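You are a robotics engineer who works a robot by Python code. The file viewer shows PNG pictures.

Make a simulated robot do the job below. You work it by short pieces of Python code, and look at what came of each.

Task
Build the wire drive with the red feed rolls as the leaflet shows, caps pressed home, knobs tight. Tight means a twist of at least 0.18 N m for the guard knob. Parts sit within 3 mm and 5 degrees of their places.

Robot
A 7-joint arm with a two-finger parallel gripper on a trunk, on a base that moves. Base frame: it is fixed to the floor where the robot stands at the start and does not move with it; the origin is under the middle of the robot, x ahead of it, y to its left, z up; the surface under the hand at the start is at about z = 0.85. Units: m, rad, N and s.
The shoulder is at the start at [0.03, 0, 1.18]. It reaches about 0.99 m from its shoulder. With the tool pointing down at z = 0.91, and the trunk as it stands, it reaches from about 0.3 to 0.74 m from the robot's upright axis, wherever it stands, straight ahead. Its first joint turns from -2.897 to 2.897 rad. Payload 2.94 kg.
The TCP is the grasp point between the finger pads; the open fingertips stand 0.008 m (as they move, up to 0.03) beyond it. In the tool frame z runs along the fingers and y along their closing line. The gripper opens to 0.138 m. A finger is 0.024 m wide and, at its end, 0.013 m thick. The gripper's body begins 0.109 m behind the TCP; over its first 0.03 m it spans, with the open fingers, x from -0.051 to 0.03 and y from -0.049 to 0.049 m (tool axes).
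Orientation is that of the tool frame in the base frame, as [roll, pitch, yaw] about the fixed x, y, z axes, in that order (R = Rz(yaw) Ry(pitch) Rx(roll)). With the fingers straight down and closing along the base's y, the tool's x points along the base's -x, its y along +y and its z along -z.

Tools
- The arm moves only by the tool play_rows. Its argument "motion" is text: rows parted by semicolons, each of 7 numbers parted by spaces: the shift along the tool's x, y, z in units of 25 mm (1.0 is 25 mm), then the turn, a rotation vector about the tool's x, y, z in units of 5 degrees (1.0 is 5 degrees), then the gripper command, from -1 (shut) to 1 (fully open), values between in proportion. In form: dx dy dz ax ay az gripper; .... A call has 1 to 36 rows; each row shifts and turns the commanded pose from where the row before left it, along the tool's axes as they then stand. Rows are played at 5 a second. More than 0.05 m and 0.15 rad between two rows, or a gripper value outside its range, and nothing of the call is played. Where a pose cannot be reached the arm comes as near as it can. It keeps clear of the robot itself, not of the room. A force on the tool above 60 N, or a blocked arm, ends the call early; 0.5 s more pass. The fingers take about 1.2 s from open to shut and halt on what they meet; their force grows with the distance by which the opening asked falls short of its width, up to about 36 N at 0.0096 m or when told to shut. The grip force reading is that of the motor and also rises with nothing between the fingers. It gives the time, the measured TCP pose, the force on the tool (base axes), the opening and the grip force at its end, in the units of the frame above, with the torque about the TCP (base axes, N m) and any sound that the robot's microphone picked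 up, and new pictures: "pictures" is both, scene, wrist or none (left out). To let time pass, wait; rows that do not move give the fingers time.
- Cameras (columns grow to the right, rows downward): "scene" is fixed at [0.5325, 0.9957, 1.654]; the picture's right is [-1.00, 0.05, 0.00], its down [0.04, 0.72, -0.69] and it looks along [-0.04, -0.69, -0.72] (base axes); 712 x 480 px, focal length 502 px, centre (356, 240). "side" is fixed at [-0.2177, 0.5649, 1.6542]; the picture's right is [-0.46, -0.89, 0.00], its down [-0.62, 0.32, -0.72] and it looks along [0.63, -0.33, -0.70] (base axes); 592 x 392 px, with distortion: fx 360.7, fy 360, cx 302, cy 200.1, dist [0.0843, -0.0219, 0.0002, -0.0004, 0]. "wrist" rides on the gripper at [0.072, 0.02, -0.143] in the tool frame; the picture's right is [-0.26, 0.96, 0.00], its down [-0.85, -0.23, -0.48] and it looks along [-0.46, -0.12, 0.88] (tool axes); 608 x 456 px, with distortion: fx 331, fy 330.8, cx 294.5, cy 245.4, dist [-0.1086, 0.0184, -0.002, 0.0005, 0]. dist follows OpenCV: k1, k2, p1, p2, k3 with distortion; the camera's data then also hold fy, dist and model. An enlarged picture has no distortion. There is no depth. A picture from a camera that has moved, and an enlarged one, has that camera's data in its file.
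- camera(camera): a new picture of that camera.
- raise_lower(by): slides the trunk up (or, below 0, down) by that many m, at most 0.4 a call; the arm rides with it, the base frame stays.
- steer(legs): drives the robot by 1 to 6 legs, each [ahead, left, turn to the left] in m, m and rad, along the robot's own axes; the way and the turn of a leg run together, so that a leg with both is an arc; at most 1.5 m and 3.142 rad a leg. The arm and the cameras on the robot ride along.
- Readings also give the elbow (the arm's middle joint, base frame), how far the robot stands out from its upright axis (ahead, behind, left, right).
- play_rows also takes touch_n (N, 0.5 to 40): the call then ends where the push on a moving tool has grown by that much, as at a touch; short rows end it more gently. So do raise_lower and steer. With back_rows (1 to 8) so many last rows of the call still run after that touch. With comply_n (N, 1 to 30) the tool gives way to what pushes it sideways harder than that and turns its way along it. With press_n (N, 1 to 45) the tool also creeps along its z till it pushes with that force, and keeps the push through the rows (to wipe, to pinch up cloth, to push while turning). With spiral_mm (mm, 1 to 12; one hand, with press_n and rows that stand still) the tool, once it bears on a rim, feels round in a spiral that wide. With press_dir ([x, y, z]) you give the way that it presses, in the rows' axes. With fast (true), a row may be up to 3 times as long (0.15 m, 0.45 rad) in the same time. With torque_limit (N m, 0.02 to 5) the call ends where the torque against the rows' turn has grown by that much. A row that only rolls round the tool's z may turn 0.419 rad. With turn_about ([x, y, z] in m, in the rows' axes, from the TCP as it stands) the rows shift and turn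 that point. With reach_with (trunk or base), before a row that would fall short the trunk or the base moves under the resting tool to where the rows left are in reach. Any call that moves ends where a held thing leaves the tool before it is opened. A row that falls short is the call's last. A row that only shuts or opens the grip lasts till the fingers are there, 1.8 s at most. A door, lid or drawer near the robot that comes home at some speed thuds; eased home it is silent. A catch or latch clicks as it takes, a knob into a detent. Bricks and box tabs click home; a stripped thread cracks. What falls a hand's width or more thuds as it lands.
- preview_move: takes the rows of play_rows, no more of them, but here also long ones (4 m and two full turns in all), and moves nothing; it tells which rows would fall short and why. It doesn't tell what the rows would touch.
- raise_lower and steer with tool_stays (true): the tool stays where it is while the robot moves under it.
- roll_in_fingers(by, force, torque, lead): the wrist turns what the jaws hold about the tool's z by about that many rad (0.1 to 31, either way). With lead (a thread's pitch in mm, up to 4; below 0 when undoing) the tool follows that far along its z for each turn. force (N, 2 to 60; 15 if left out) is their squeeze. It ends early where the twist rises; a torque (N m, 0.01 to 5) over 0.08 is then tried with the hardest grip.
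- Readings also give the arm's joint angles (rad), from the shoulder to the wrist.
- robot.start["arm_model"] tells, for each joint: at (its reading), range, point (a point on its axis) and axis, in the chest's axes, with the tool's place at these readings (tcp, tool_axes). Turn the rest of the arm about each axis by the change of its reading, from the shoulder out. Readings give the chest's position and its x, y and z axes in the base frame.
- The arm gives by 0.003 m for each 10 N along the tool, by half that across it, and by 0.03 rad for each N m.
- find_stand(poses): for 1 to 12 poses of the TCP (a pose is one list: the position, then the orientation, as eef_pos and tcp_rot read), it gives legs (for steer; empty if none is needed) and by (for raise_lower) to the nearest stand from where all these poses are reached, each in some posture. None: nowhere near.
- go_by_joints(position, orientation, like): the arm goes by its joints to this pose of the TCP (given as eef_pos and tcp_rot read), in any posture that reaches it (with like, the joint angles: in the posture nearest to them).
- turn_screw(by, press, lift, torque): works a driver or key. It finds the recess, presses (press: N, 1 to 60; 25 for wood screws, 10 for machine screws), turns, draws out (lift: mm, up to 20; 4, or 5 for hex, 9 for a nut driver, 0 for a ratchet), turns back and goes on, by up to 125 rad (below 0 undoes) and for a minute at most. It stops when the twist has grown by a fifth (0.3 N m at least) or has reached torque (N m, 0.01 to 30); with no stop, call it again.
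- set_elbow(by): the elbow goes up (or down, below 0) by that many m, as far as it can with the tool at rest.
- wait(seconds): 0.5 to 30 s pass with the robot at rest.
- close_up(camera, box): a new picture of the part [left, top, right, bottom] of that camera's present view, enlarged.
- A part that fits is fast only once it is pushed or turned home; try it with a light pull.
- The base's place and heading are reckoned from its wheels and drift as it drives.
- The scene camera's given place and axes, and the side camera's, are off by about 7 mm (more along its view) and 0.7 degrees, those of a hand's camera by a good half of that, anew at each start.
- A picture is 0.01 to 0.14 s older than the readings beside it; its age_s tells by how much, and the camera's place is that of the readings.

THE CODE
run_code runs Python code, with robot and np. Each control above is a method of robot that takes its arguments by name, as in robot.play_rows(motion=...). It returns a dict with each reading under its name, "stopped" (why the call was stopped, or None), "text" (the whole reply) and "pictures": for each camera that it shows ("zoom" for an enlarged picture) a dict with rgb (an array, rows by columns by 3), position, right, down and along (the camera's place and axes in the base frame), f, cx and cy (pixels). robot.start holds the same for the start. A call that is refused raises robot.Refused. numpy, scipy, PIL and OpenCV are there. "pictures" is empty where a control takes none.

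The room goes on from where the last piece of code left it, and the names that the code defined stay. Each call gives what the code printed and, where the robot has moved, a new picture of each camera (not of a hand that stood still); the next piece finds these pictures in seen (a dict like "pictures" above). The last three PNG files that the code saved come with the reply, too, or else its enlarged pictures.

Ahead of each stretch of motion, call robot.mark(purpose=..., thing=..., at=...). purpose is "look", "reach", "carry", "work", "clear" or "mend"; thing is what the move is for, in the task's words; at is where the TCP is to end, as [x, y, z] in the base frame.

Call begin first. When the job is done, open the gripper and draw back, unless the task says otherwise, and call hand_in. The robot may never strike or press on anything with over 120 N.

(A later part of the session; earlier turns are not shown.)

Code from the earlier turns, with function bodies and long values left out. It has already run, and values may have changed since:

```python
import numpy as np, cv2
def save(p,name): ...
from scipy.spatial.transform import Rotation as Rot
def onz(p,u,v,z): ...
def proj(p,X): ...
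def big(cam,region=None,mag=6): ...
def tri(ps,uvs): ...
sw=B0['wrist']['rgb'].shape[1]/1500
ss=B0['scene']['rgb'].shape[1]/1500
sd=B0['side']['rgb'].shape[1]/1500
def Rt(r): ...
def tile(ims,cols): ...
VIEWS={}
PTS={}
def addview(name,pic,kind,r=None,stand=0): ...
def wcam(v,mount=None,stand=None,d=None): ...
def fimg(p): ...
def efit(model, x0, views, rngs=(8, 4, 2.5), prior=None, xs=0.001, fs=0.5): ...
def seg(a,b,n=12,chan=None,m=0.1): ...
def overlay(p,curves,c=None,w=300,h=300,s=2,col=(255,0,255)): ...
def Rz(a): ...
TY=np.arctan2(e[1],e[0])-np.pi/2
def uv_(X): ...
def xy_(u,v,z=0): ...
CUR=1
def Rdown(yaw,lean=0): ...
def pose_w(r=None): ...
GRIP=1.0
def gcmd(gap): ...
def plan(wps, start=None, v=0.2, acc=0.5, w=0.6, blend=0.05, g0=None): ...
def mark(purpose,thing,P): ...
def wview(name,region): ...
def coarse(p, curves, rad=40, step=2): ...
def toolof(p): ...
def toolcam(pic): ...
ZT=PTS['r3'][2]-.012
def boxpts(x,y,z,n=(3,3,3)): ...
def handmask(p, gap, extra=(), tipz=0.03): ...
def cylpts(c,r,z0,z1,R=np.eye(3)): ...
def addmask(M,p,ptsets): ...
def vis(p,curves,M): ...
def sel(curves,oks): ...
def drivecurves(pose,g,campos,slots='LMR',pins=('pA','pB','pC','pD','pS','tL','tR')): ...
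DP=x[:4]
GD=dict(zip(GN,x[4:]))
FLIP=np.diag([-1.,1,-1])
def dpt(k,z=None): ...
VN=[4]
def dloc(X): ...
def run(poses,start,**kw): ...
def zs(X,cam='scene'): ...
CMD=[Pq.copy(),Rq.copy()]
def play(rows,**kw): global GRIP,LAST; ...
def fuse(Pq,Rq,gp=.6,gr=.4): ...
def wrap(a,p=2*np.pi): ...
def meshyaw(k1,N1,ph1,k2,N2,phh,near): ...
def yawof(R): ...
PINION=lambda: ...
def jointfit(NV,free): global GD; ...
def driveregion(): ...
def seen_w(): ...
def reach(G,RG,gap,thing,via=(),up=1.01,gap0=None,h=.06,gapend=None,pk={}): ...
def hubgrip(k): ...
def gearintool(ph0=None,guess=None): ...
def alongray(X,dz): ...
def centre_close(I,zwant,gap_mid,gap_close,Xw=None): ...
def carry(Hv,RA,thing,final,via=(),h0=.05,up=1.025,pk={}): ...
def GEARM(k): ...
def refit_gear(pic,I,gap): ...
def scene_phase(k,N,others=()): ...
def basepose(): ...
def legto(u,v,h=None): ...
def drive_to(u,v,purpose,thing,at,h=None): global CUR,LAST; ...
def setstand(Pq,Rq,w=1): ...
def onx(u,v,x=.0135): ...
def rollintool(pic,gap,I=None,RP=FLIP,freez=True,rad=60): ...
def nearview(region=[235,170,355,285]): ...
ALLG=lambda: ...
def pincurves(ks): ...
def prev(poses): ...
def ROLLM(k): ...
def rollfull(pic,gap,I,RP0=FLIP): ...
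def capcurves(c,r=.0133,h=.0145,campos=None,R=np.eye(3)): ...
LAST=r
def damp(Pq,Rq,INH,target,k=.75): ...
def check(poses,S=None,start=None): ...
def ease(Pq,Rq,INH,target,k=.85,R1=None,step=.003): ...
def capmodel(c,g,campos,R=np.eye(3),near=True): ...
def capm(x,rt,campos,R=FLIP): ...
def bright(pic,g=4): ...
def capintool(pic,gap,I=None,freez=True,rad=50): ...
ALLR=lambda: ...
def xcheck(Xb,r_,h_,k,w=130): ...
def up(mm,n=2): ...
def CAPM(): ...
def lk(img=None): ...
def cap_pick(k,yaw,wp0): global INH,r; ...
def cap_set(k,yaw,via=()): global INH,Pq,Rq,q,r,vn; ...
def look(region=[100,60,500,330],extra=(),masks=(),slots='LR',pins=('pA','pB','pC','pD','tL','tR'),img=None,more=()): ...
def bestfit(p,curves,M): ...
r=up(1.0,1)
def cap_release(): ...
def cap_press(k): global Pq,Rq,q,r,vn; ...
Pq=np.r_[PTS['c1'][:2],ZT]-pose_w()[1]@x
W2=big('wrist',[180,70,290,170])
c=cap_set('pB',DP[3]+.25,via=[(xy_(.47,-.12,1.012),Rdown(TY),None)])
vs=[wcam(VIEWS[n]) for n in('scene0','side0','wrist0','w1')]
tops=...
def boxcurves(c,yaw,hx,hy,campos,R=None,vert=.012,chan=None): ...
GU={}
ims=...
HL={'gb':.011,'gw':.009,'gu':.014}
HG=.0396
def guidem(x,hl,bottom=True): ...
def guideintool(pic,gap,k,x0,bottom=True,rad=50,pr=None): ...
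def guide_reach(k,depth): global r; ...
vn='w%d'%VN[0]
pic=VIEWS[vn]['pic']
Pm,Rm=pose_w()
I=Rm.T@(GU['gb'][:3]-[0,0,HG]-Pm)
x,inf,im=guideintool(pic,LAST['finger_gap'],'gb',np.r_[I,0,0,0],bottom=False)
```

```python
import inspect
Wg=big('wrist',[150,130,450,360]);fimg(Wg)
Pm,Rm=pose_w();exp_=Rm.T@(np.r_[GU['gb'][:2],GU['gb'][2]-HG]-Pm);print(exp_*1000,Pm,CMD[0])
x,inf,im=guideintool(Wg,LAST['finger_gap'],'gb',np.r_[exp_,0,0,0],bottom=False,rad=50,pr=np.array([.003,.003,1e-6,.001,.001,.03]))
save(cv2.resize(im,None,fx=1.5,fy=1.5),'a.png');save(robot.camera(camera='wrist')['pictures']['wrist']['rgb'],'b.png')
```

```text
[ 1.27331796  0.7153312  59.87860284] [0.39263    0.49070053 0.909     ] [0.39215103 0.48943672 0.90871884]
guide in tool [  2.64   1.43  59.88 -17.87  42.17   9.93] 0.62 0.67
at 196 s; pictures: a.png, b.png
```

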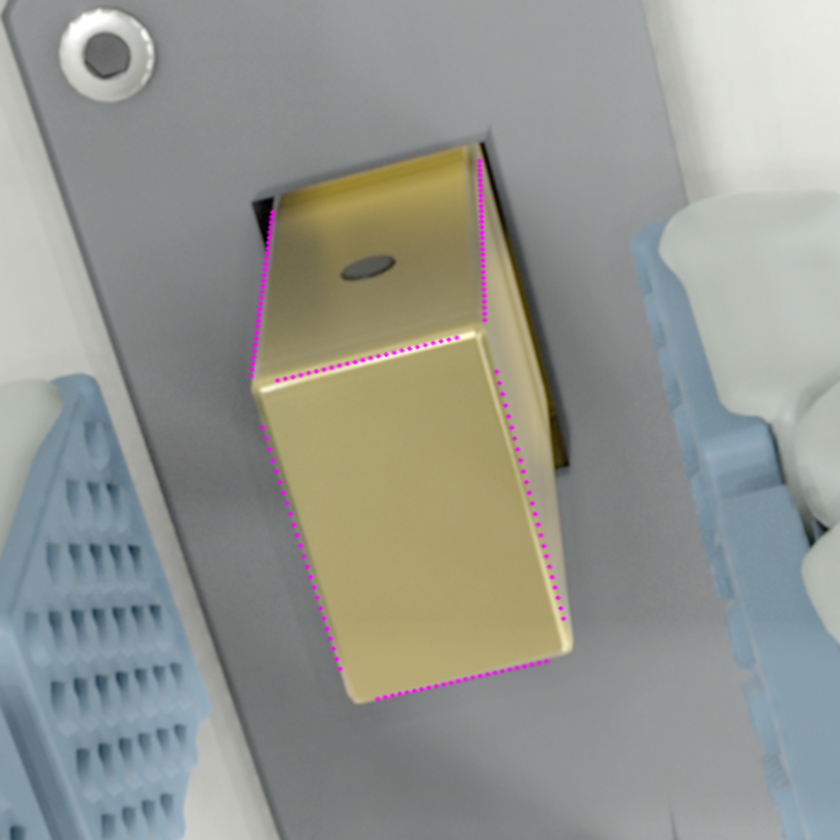

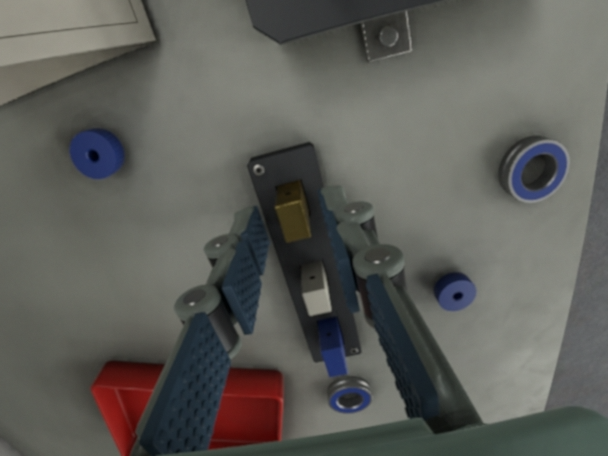

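```python
mark('reach','brass wire guide',np.r_[GU['gb'][:2],0.909])
r=centre_close(np.array([.0011,.00072,.0599]),.0599,.020,.004)
Wg=big('wrist',[150,130,450,360]);fimg(Wg)
x,inf,im=guideintool(Wg,LAST['finger_gap'],'gb',np.r_[0,.00023,.0599,0,0,0],bottom=False,rad=0,pr=np.array([.003,.003,1e-6,.001,.001,.03]))
save(cv2.resize(im,None,fx=1.5,fy=1.5),'a.png')
```

```text
t 196.6 pos [0.3947 0.4897 0.9097] rot [ 3.138  0.004 -1.246] F [0.2, -0.8, 0.3] Tq [-0.04, 0.03, -0.03] gap 0.014 gf 34.3 stop None
guide in tool [-0.9   0.16 59.9   0.09  0.19 -8.46] 0.75 0.19
at 197 s; pictures: scene, wrist, side, a.png
```

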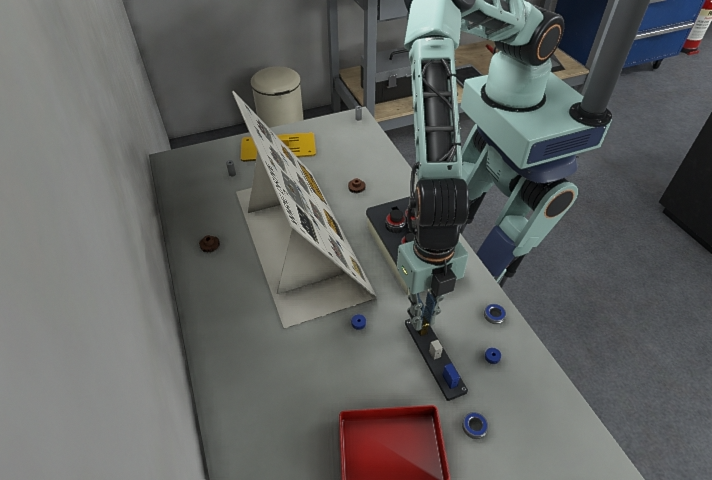

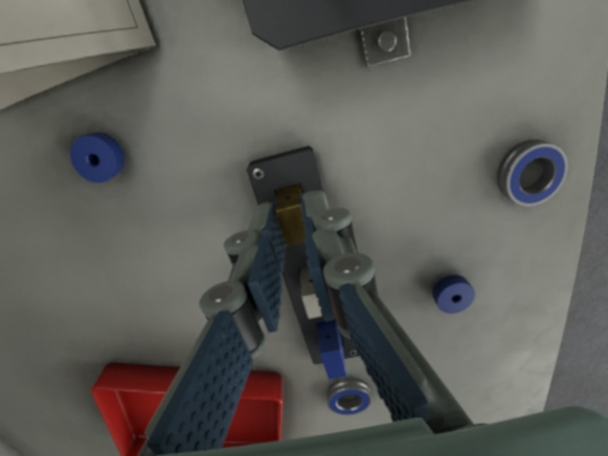

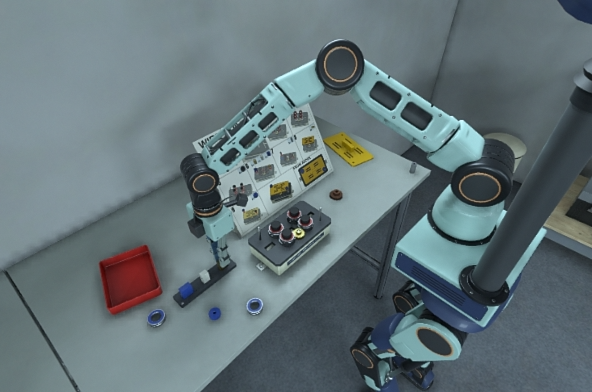

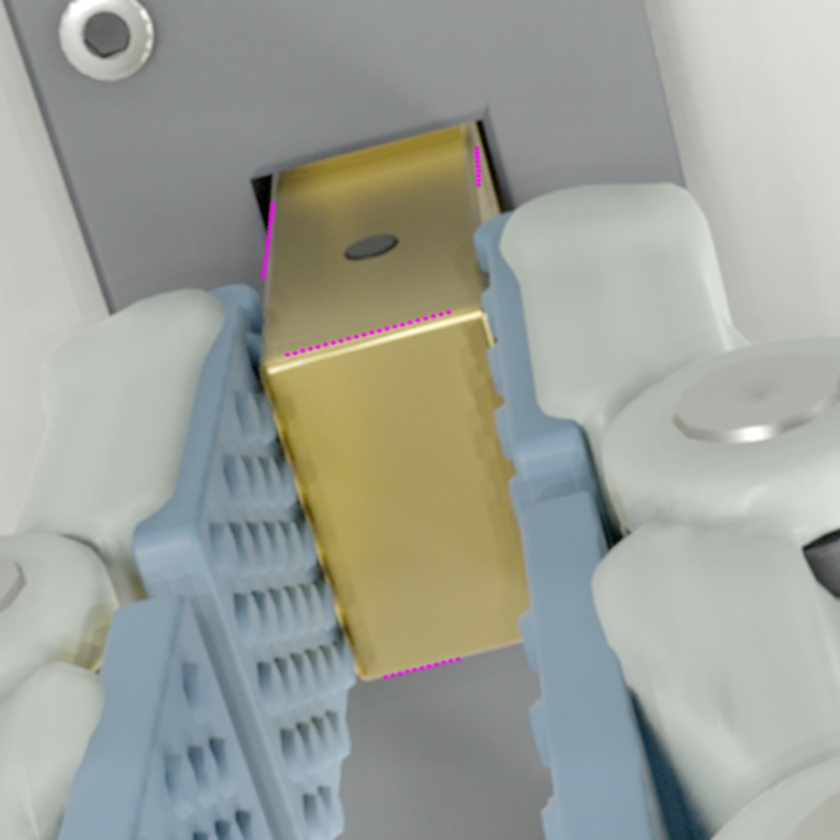

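```python
INH=np.array([-.0003,.00023,.0602])
RA=Rdown(DP[3]+np.pi/2)
TG=dpt((0,-GD['ys'],-.010));print(TG,GD)
Hv=dpt((0,-GD['ys'],.008))-RA@INH
poses=carry(Hv,RA,'brass wire guide',TG-RA@INH,h0=1.04,up=1.04)
prev(poses)
for P,R,g in poses: print(uv_(P).round(3),end=' ')
```

```text
[0.41405807 0.21184408 0.89462593] {'hx': np.float64(0.06186601234181486), 'hy': np.float64(0.10960581478737841), 'ch': np.float64(0.008068940948609507), 'th': np.float64(0.009171730757511183), 'ys': np.float64(0.07995087881036923), 'sx': np.float64(0.007265666270031998), 'syL': np.float64(0.014439860786128831), 'syM': np.float64(0.009787059155889132), 'syR': np.float64(0.011558858908273665), 'a': np.float64(0.020814174845092594), 'b': np.float64(0.03571141732476908), 'c': np.float64(0.02966804060367642), 'hp': np.float64(0.029893755407391295), 'hs': np.float64(0.017634137289174203), 'tx': np.float64(0.03585700338237994), 'ty': np.float64(0.08169543864795109), 'ht': np.float64(0.05041468170016198), 'rp': np.float64(0.003254716029794482), 'rs': np.float64(0.0024663554634760023), 'rt': np.float64(0.0019832762435045177)}
rows 14 clear: hand-leaflet 0.087 at [0.531 0.332 0.912] forearm-leaflet 0.187 wall 0.371 reach 0.381..0.587 elbow out 0.109
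every row is in reach
[0.531 0.332 0.916] [0.531 0.332 0.937] [0.531 0.332 0.971] [0.53  0.33  1.011] [0.523 0.303 1.037] [0.513 0.265 1.04 ] [0.503 0.226 1.04 ] [0.493 0.188 1.04 ] [0.483 0.149 1.04 ] [0.473 0.11  1.04 ] [0.463 0.073 1.033] [0.461 0.064 1.001] [0.461 0.064 0.98 ] [0.461 0.064 0.973]
at 197 s; pictures: scene, wrist, side
```

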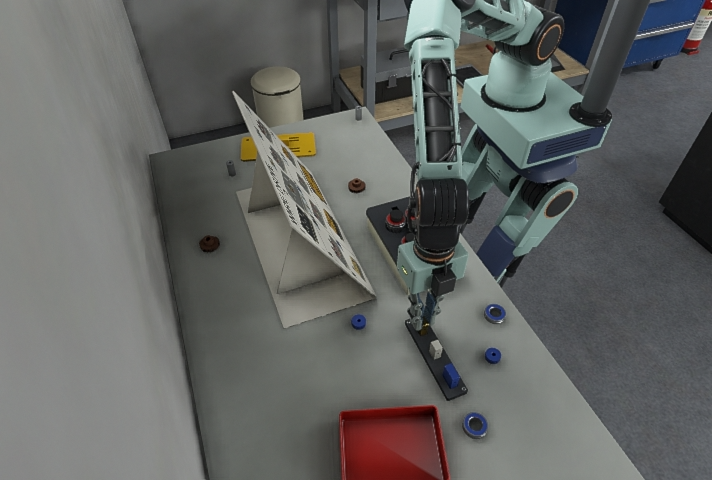

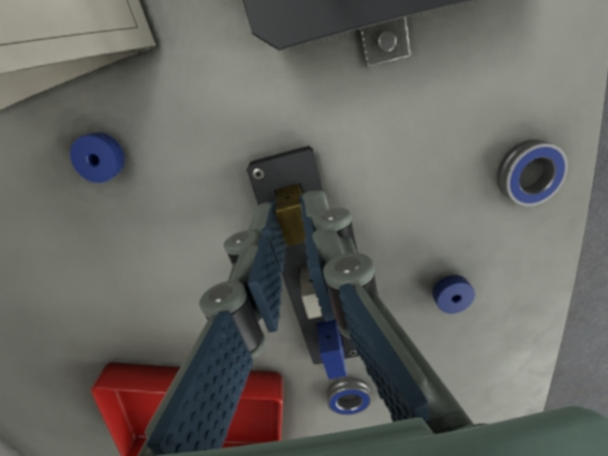

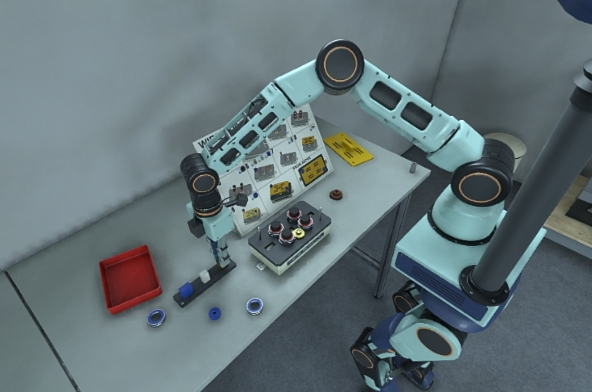

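```python
r=run(poses,CMD);assert not r['stopped']
GM=lambda k,I:[boxpts((I[0]-HL[k]-.0015,I[0]+HL[k]+.0015),(I[1]-.0085,I[1]+.0085),(I[2]-HG,I[2]+.0015),(2,2,2))]
def lkg(k,I,slots,img=None,more=()): return look(driveregion(),extra=GM(k,I),masks=ALLG()+ALLR()+CAPM(),slots=slots,pins=('tL','tR'),img=img)
vn,q,Pq,Rq=lkg('gb',INH,'LMR',img='a.png')
print(dloc(Pq+Rq@INH),yawof(Rq)-yawof(RA))
```

```text
t 199.8 pos [0.412  0.2132 0.9748] rot [-3.141e+00  2.000e-03 -1.246e+00] F [0.7, 0.1, -0.7] Tq [-0.01, 0.04, -0.01] gap 0.014 gf 34.1 stop None
 rows 14 err mm [-1.07  1.01  1.97] rot err [2.1 0.1 5.8] elbow [ 0.286 -0.118  1.492] J [0.429, 0.478, 0.918, 2.204, -0.588, 0.719, -0.686]
w76 {'med': 0.13, 'inl': 0.97, 'n': 138} vis-read mm [0.39 0.83 0.17] rot [-2.1 -0.9 -1. ] tilt [ 0.7 -0.3]
[-2.74056559e-03 -7.80108320e+01  1.01403013e+01] 0.004789449541201307
at 200 s; pictures: scene, wrist, side, a.png
```

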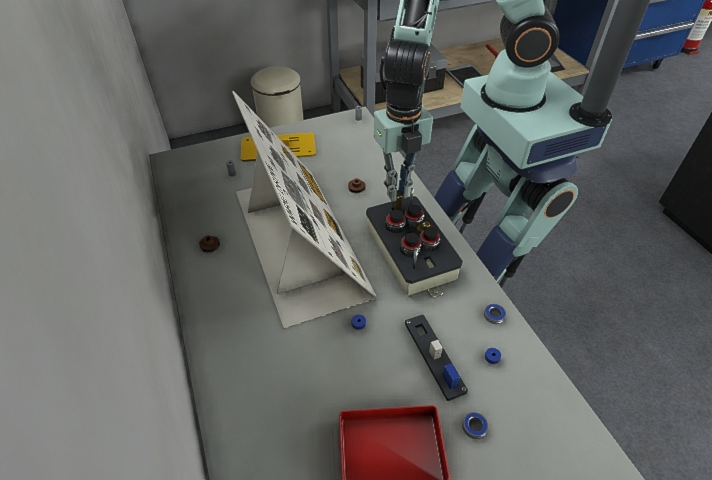

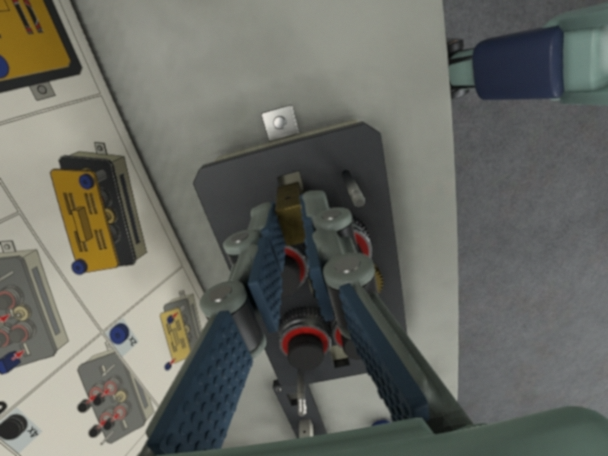

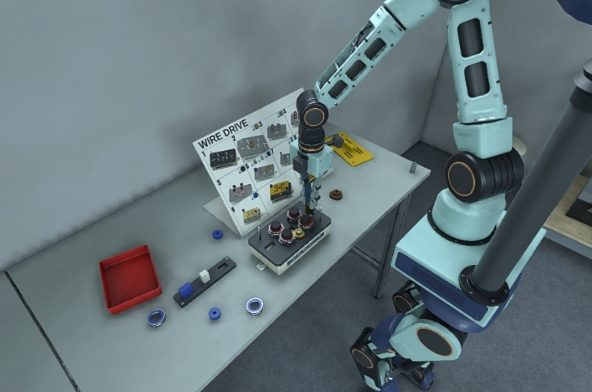

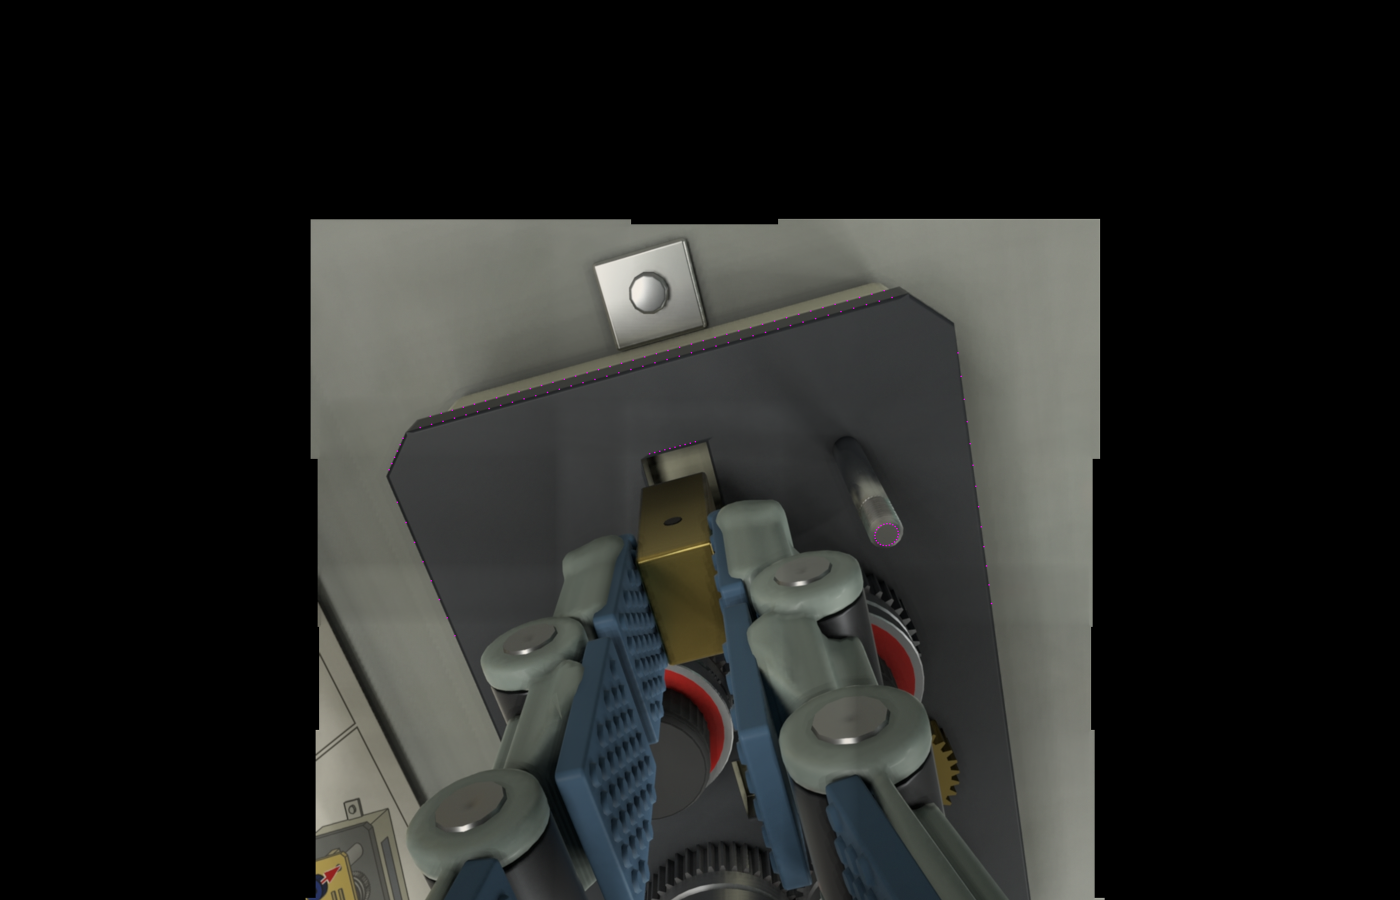

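```python
Wg=big('wrist',[240,150,340,260]);fimg(Wg)
def guidem2(x,hl,bottom=True):
    R=Rot.from_rotvec(x[3:6]).as_matrix()@FLIP;c=np.array(x[:3]);L=lambda a,b,z:c+R@np.array([a,b,z]);h=.00695;hl=hl-.00005
    return dict(L=L,h=h,hl=hl)
qt=toolcam(bright(Wg))
x0=np.r_[INH,0,0,0]
M=handmask(Wg,.016);m0=lambda x:guidem(x,HL['gb'],True);oks=vis(qt,m0(x0),M)
save(cv2.resize(overlay(qt,m0(x0),INH-[0,0,.022],w=480,h=560,s=1),None,fx=2,fy=2),'a.png')
x,inf,im=guideintool(Wg,.014,'gb',x0,bottom=True,rad=0,pr=np.array([.003,.003,1e-6,.01,.01,.03]))
save(cv2.resize(im,None,fx=2,fy=2),'b.png');print(Wg['f'],Wg['rgb'].shape)
```

```text
guide in tool [ -1.49  -0.33  60.2   21.28 -10.64   8.66] 0.76 0.2
1961.0 (658, 610, 3)
at 200 s; pictures: a.png, b.png
```

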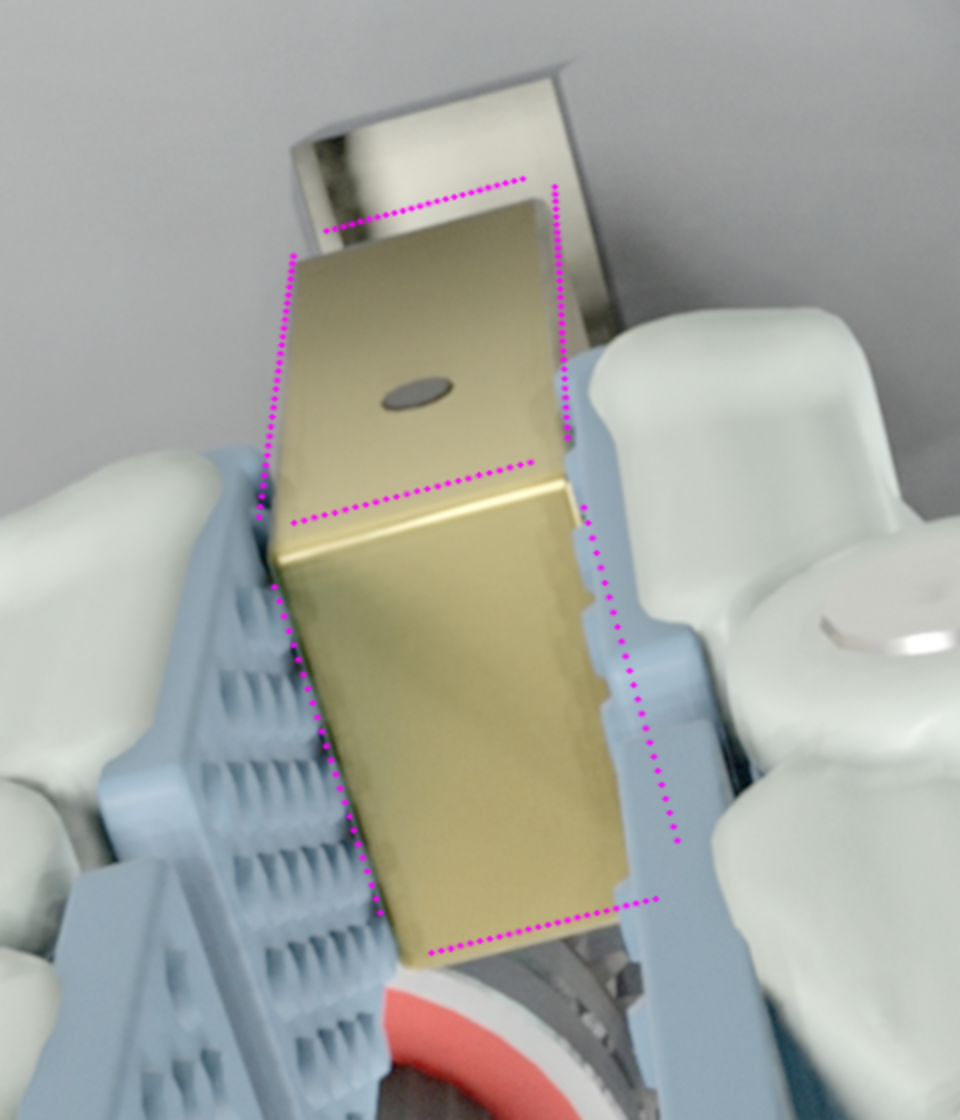

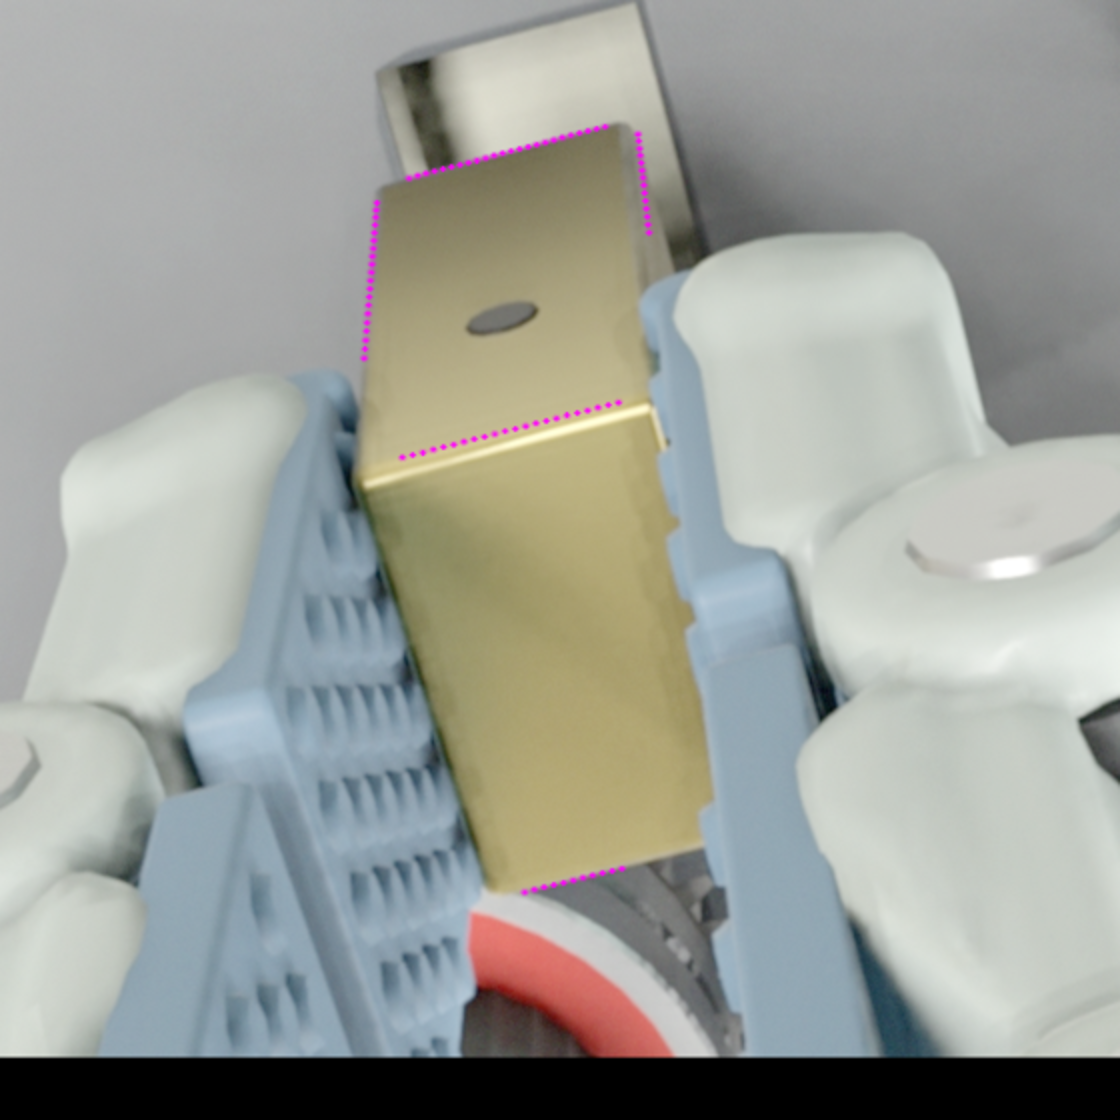

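```python
INH=np.array([-.0012,.0002,.0602])
print(dloc(Pq+Rq@INH))
r=ease(Pq,Rq,INH,dpt((0,-GD['ys'],.0018)),k=.85)
vn,q,Pq,Rq=lkg('gb',INH,'LMR')
print(dloc(Pq+Rq@INH),yawof(Rq)-yawof(RA))
def gview(k,I,ys,sy,name='a.png'):
    qq=dict(q);qq['rgb']=bright(q)['rgb']
    cv=[seg(Pq+Rq@a[0][0],Pq+Rq@a[0][-1],n=12,m=0) for a in guidem(np.r_[I,0,0,0],HL[k],True)[4:]]
    c=[(GD['sx'],ys+sy),(-GD['sx'],ys+sy),(-GD['sx'],ys-sy),(GD['sx'],ys-sy)]
    cv+=[seg(dpt((*c[i],0)),dpt((*c[(i+1)%4],0)),n=10,m=0) for i in range(4)]
    a=overlay(qq,cv,Pq+Rq@(I+[HL[k],0,-.004]),w=260,h=260,s=1);b=overlay(qq,[],Pq+Rq@(I+[HL[k],0,-.004]),w=260,h=260,s=1)
    save(cv2.resize(np.hstack([a,b]),None,fx=3,fy=3,interpolation=cv2.INTER_CUBIC),name)
gview('gb',INH,-GD['ys'],GD['syR'])
```

```text
[ 2.29485946e-02 -7.71106986e+01  1.01400474e+01]
t 201.1 pos [0.414  0.2105 0.9657] rot [-3.141  0.    -1.246] F [-0.4, 0.1, -1.2] Tq [-0.01, 0.01, -0.03] gap 0.014 gf 33.7 stop None
w77 {'med': 0.08, 'inl': 0.96, 'n': 108} vis-read mm [ 0.23  2.01 -4.7 ] rot [-7.8 -3.4 -0.7] tilt [ 1.3 -8.5]
[  1.34011376 -79.62725912  -3.83747951] 0.0051572509839443725
at 201 s; pictures: scene, wrist, side, a.png
```

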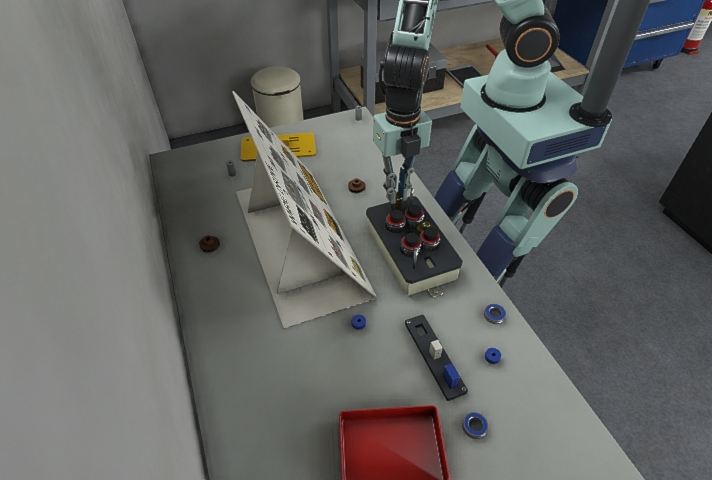

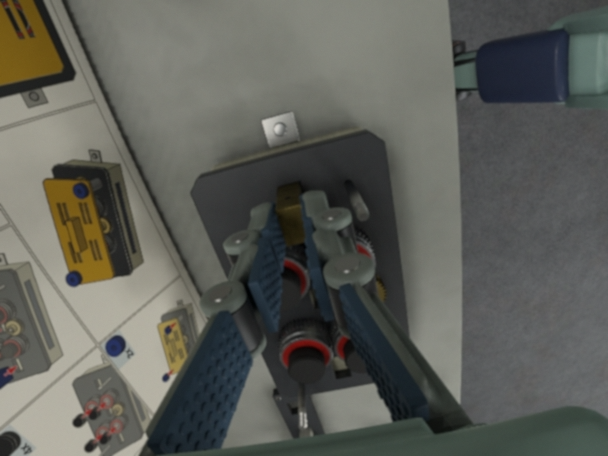

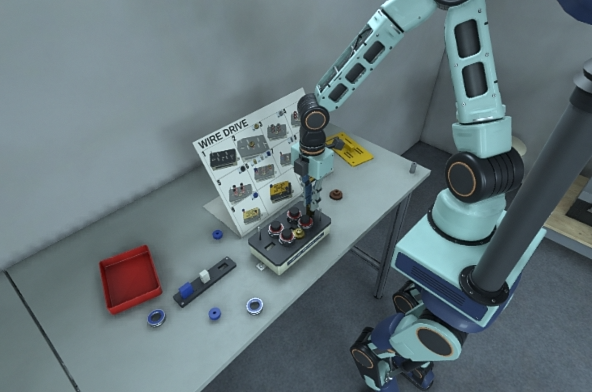

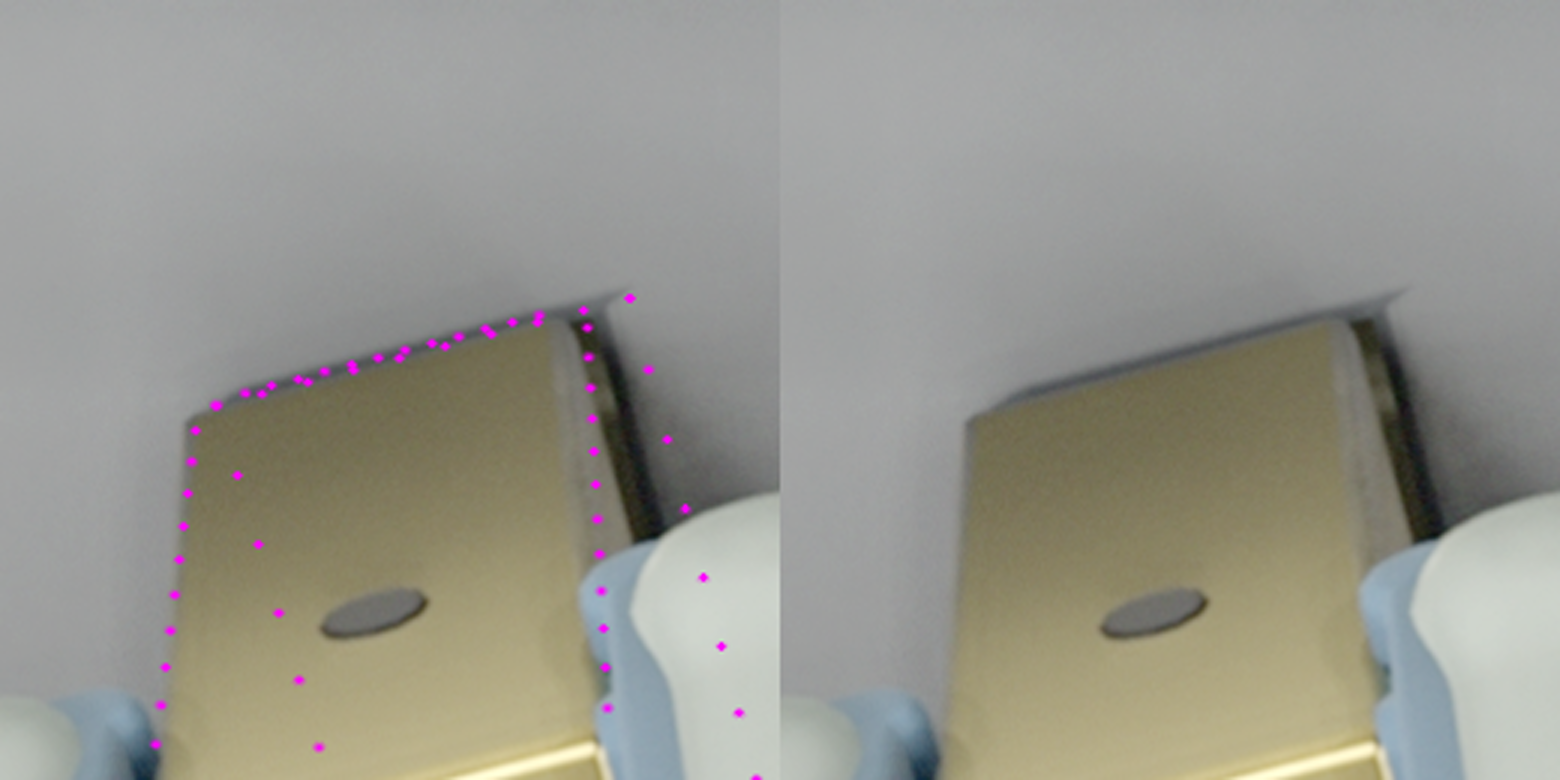

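```python
p=wcam(VIEWS[vn]);M=handmask(p,LAST['finger_gap'],GM('gb',INH));addmask(M,p,ALLG()+ALLR()+CAPM())
cv=drivecurves(DP,GD,p['position'],slots='LMR',pins=('tL','tR'))
im=overlay(p,cv,None,w=2800,h=1800,s=1);ys,xs=np.where(im.sum(2)>0);im=im[ys.min():ys.max(),xs.min():xs.max()]
Mx=M.copy();print(im.shape,M.shape)
save(im,'a.png');save((p['rgb']*(1-.6*M[...,None])).astype(np.uint8)[::2,::2],'b.png')
```

```text
(1666, 1622, 3) (1792, 1622)
at 201 s; pictures: a.png, b.png
```

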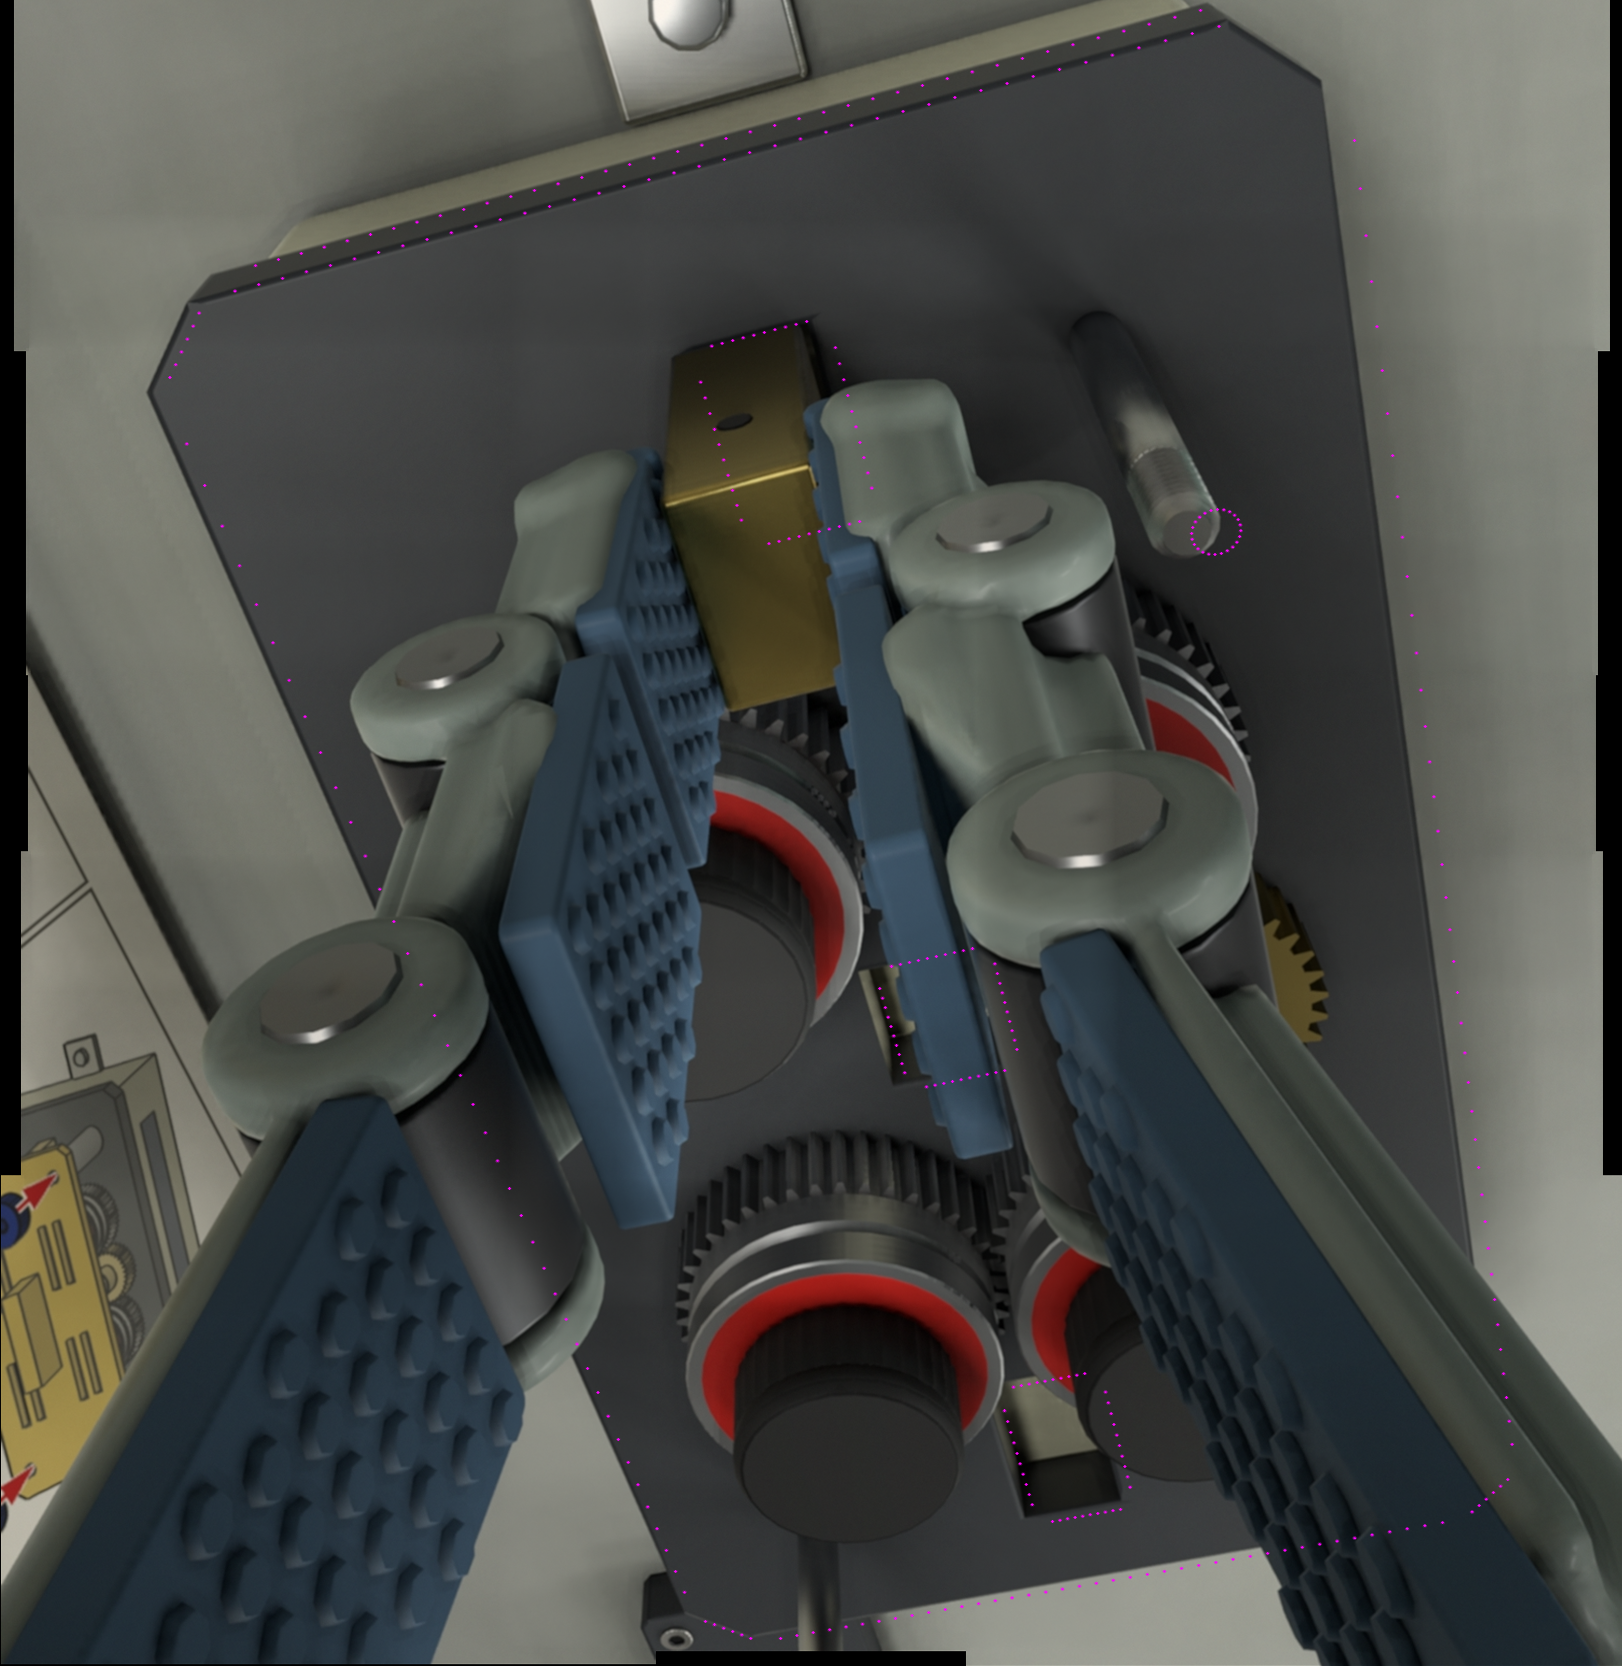

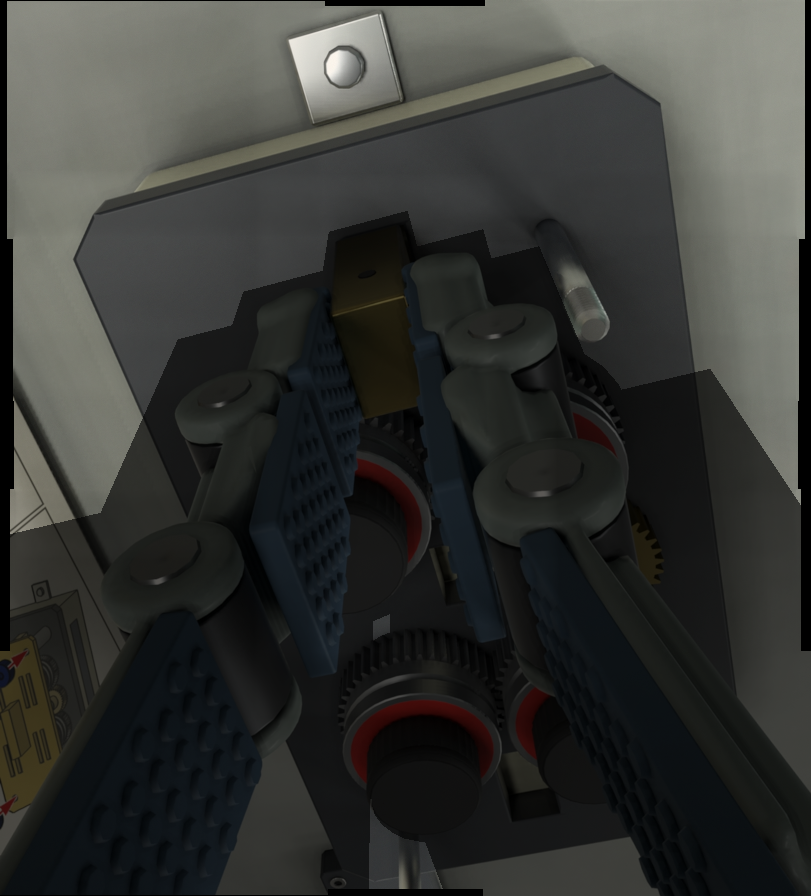

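```python
pl=np.array([(320,292),(332,295),(335,318),(358,412),(360,450),(353,495),(349,510),(349,560),(335,675),(312,678),(302,700),(298,730),(260,760),(258,790),(215,896),(180,960),(-60,960),(0,860),(120,635),(102,590),(112,555),(150,527),(188,522),(200,485),(190,472),(176,410),(195,380),(248,368),(258,310),(290,292)])*2.
pr_=np.array([(405,262),(412,255),(470,252),(487,305),(540,305),(557,335),(572,437),(612,462),(627,500),(637,560),(811,800),(925,960),(690,960),(660,896),(630,835),(552,690),(520,660),(505,638),(478,642),(465,590),(440,520),(418,408)])*2.
FM14=[(a-[p['cx'],p['cy']])/p['f'] for a in(pl,pr_)]
def mask14(p,extra=(),dil=21):
    M=np.zeros(p['rgb'].shape[:2],np.uint8)
    for a in FM14: cv2.fillPoly(M,[(a*p['f']+[p['cx'],p['cy']]).astype(np.int32)],1)
    M=cv2.dilate(M,np.ones((dil,dil),np.uint8));qt=toolcam(p)
    for b in extra: cv2.fillConvexPoly(M,cv2.convexHull(proj(qt,b).astype(np.int32)),1)
    return M
def look14(k,I,slots,vn=None,img=None,masks=(),extra=None):
    if vn is None:
        VN[0]+=1;vn='w%d'%VN[0];p=wview(vn,driveregion())
    else: p=wcam(VIEWS[vn])
    M=mask14(p,GM(k,I) if extra is None else extra);addmask(M,p,ALLG()+ALLR()+CAPM()+[cylpts(dpt(t_,0),.004,0,.043) for t_ in('tL',)]+list(masks))
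    q,inf,cv=bestfit(p,drivecurves(DP,GD,p['position'],slots=slots,pins=('tL','tR')),M);Pq,Rq=toolof(q);VIEWS[vn]['q']=q
    Pr,Rr=pose_w();dr=Rot.from_matrix(Rq@Rr.T).as_rotvec();print(vn,inf,'vis-read mm',((Pq-Pr)*1000).round(2),'rot',(dr*1000).round(1),'tilt',(Rz(DP[3]).T@Rq[:,2]*1000).round(1)[:2])
    print(' part at',dloc(Pq+Rq@I).round(2),'yaw',round(yawof(Rq)-DP[3]-np.pi/2,4))
    if img:
        im=overlay(q,cv,None,w=2800,h=2200,s=1);ys,xs=np.where(im.sum(2)>0);save(im[ys.min():ys.max(),xs.min():xs.max()],img)
    return vn,q,Pq,Rq
vn,q,Pq,Rq=look14('gb',INH,'LMR',vn='w76')
vn,q,Pq,Rq=look14('gb',INH,'LMR',vn='w77',img='b.png')
gview('gb',INH,-GD['ys'],GD['syR'])
```

```text
w76 {'med': 0.25, 'inl': 0.98, 'n': 224} vis-read mm [-1.69  3.57  9.33] rot [-1.4 -0.6 -0.8] tilt [ 0.7 -1.6]
 part at [  0.   -77.11  10.2 ] yaw 0.0051
w77 {'med': 0.2, 'inl': 0.99, 'n': 211} vis-read mm [-1.05  0.22 -0.5 ] rot [-1.  -2.2 -0.7] tilt [ 2.3 -1.6]
 part at [ -0.38 -80.49   0.38] yaw 0.0051
at 201 s; pictures: b.png, a.png
```

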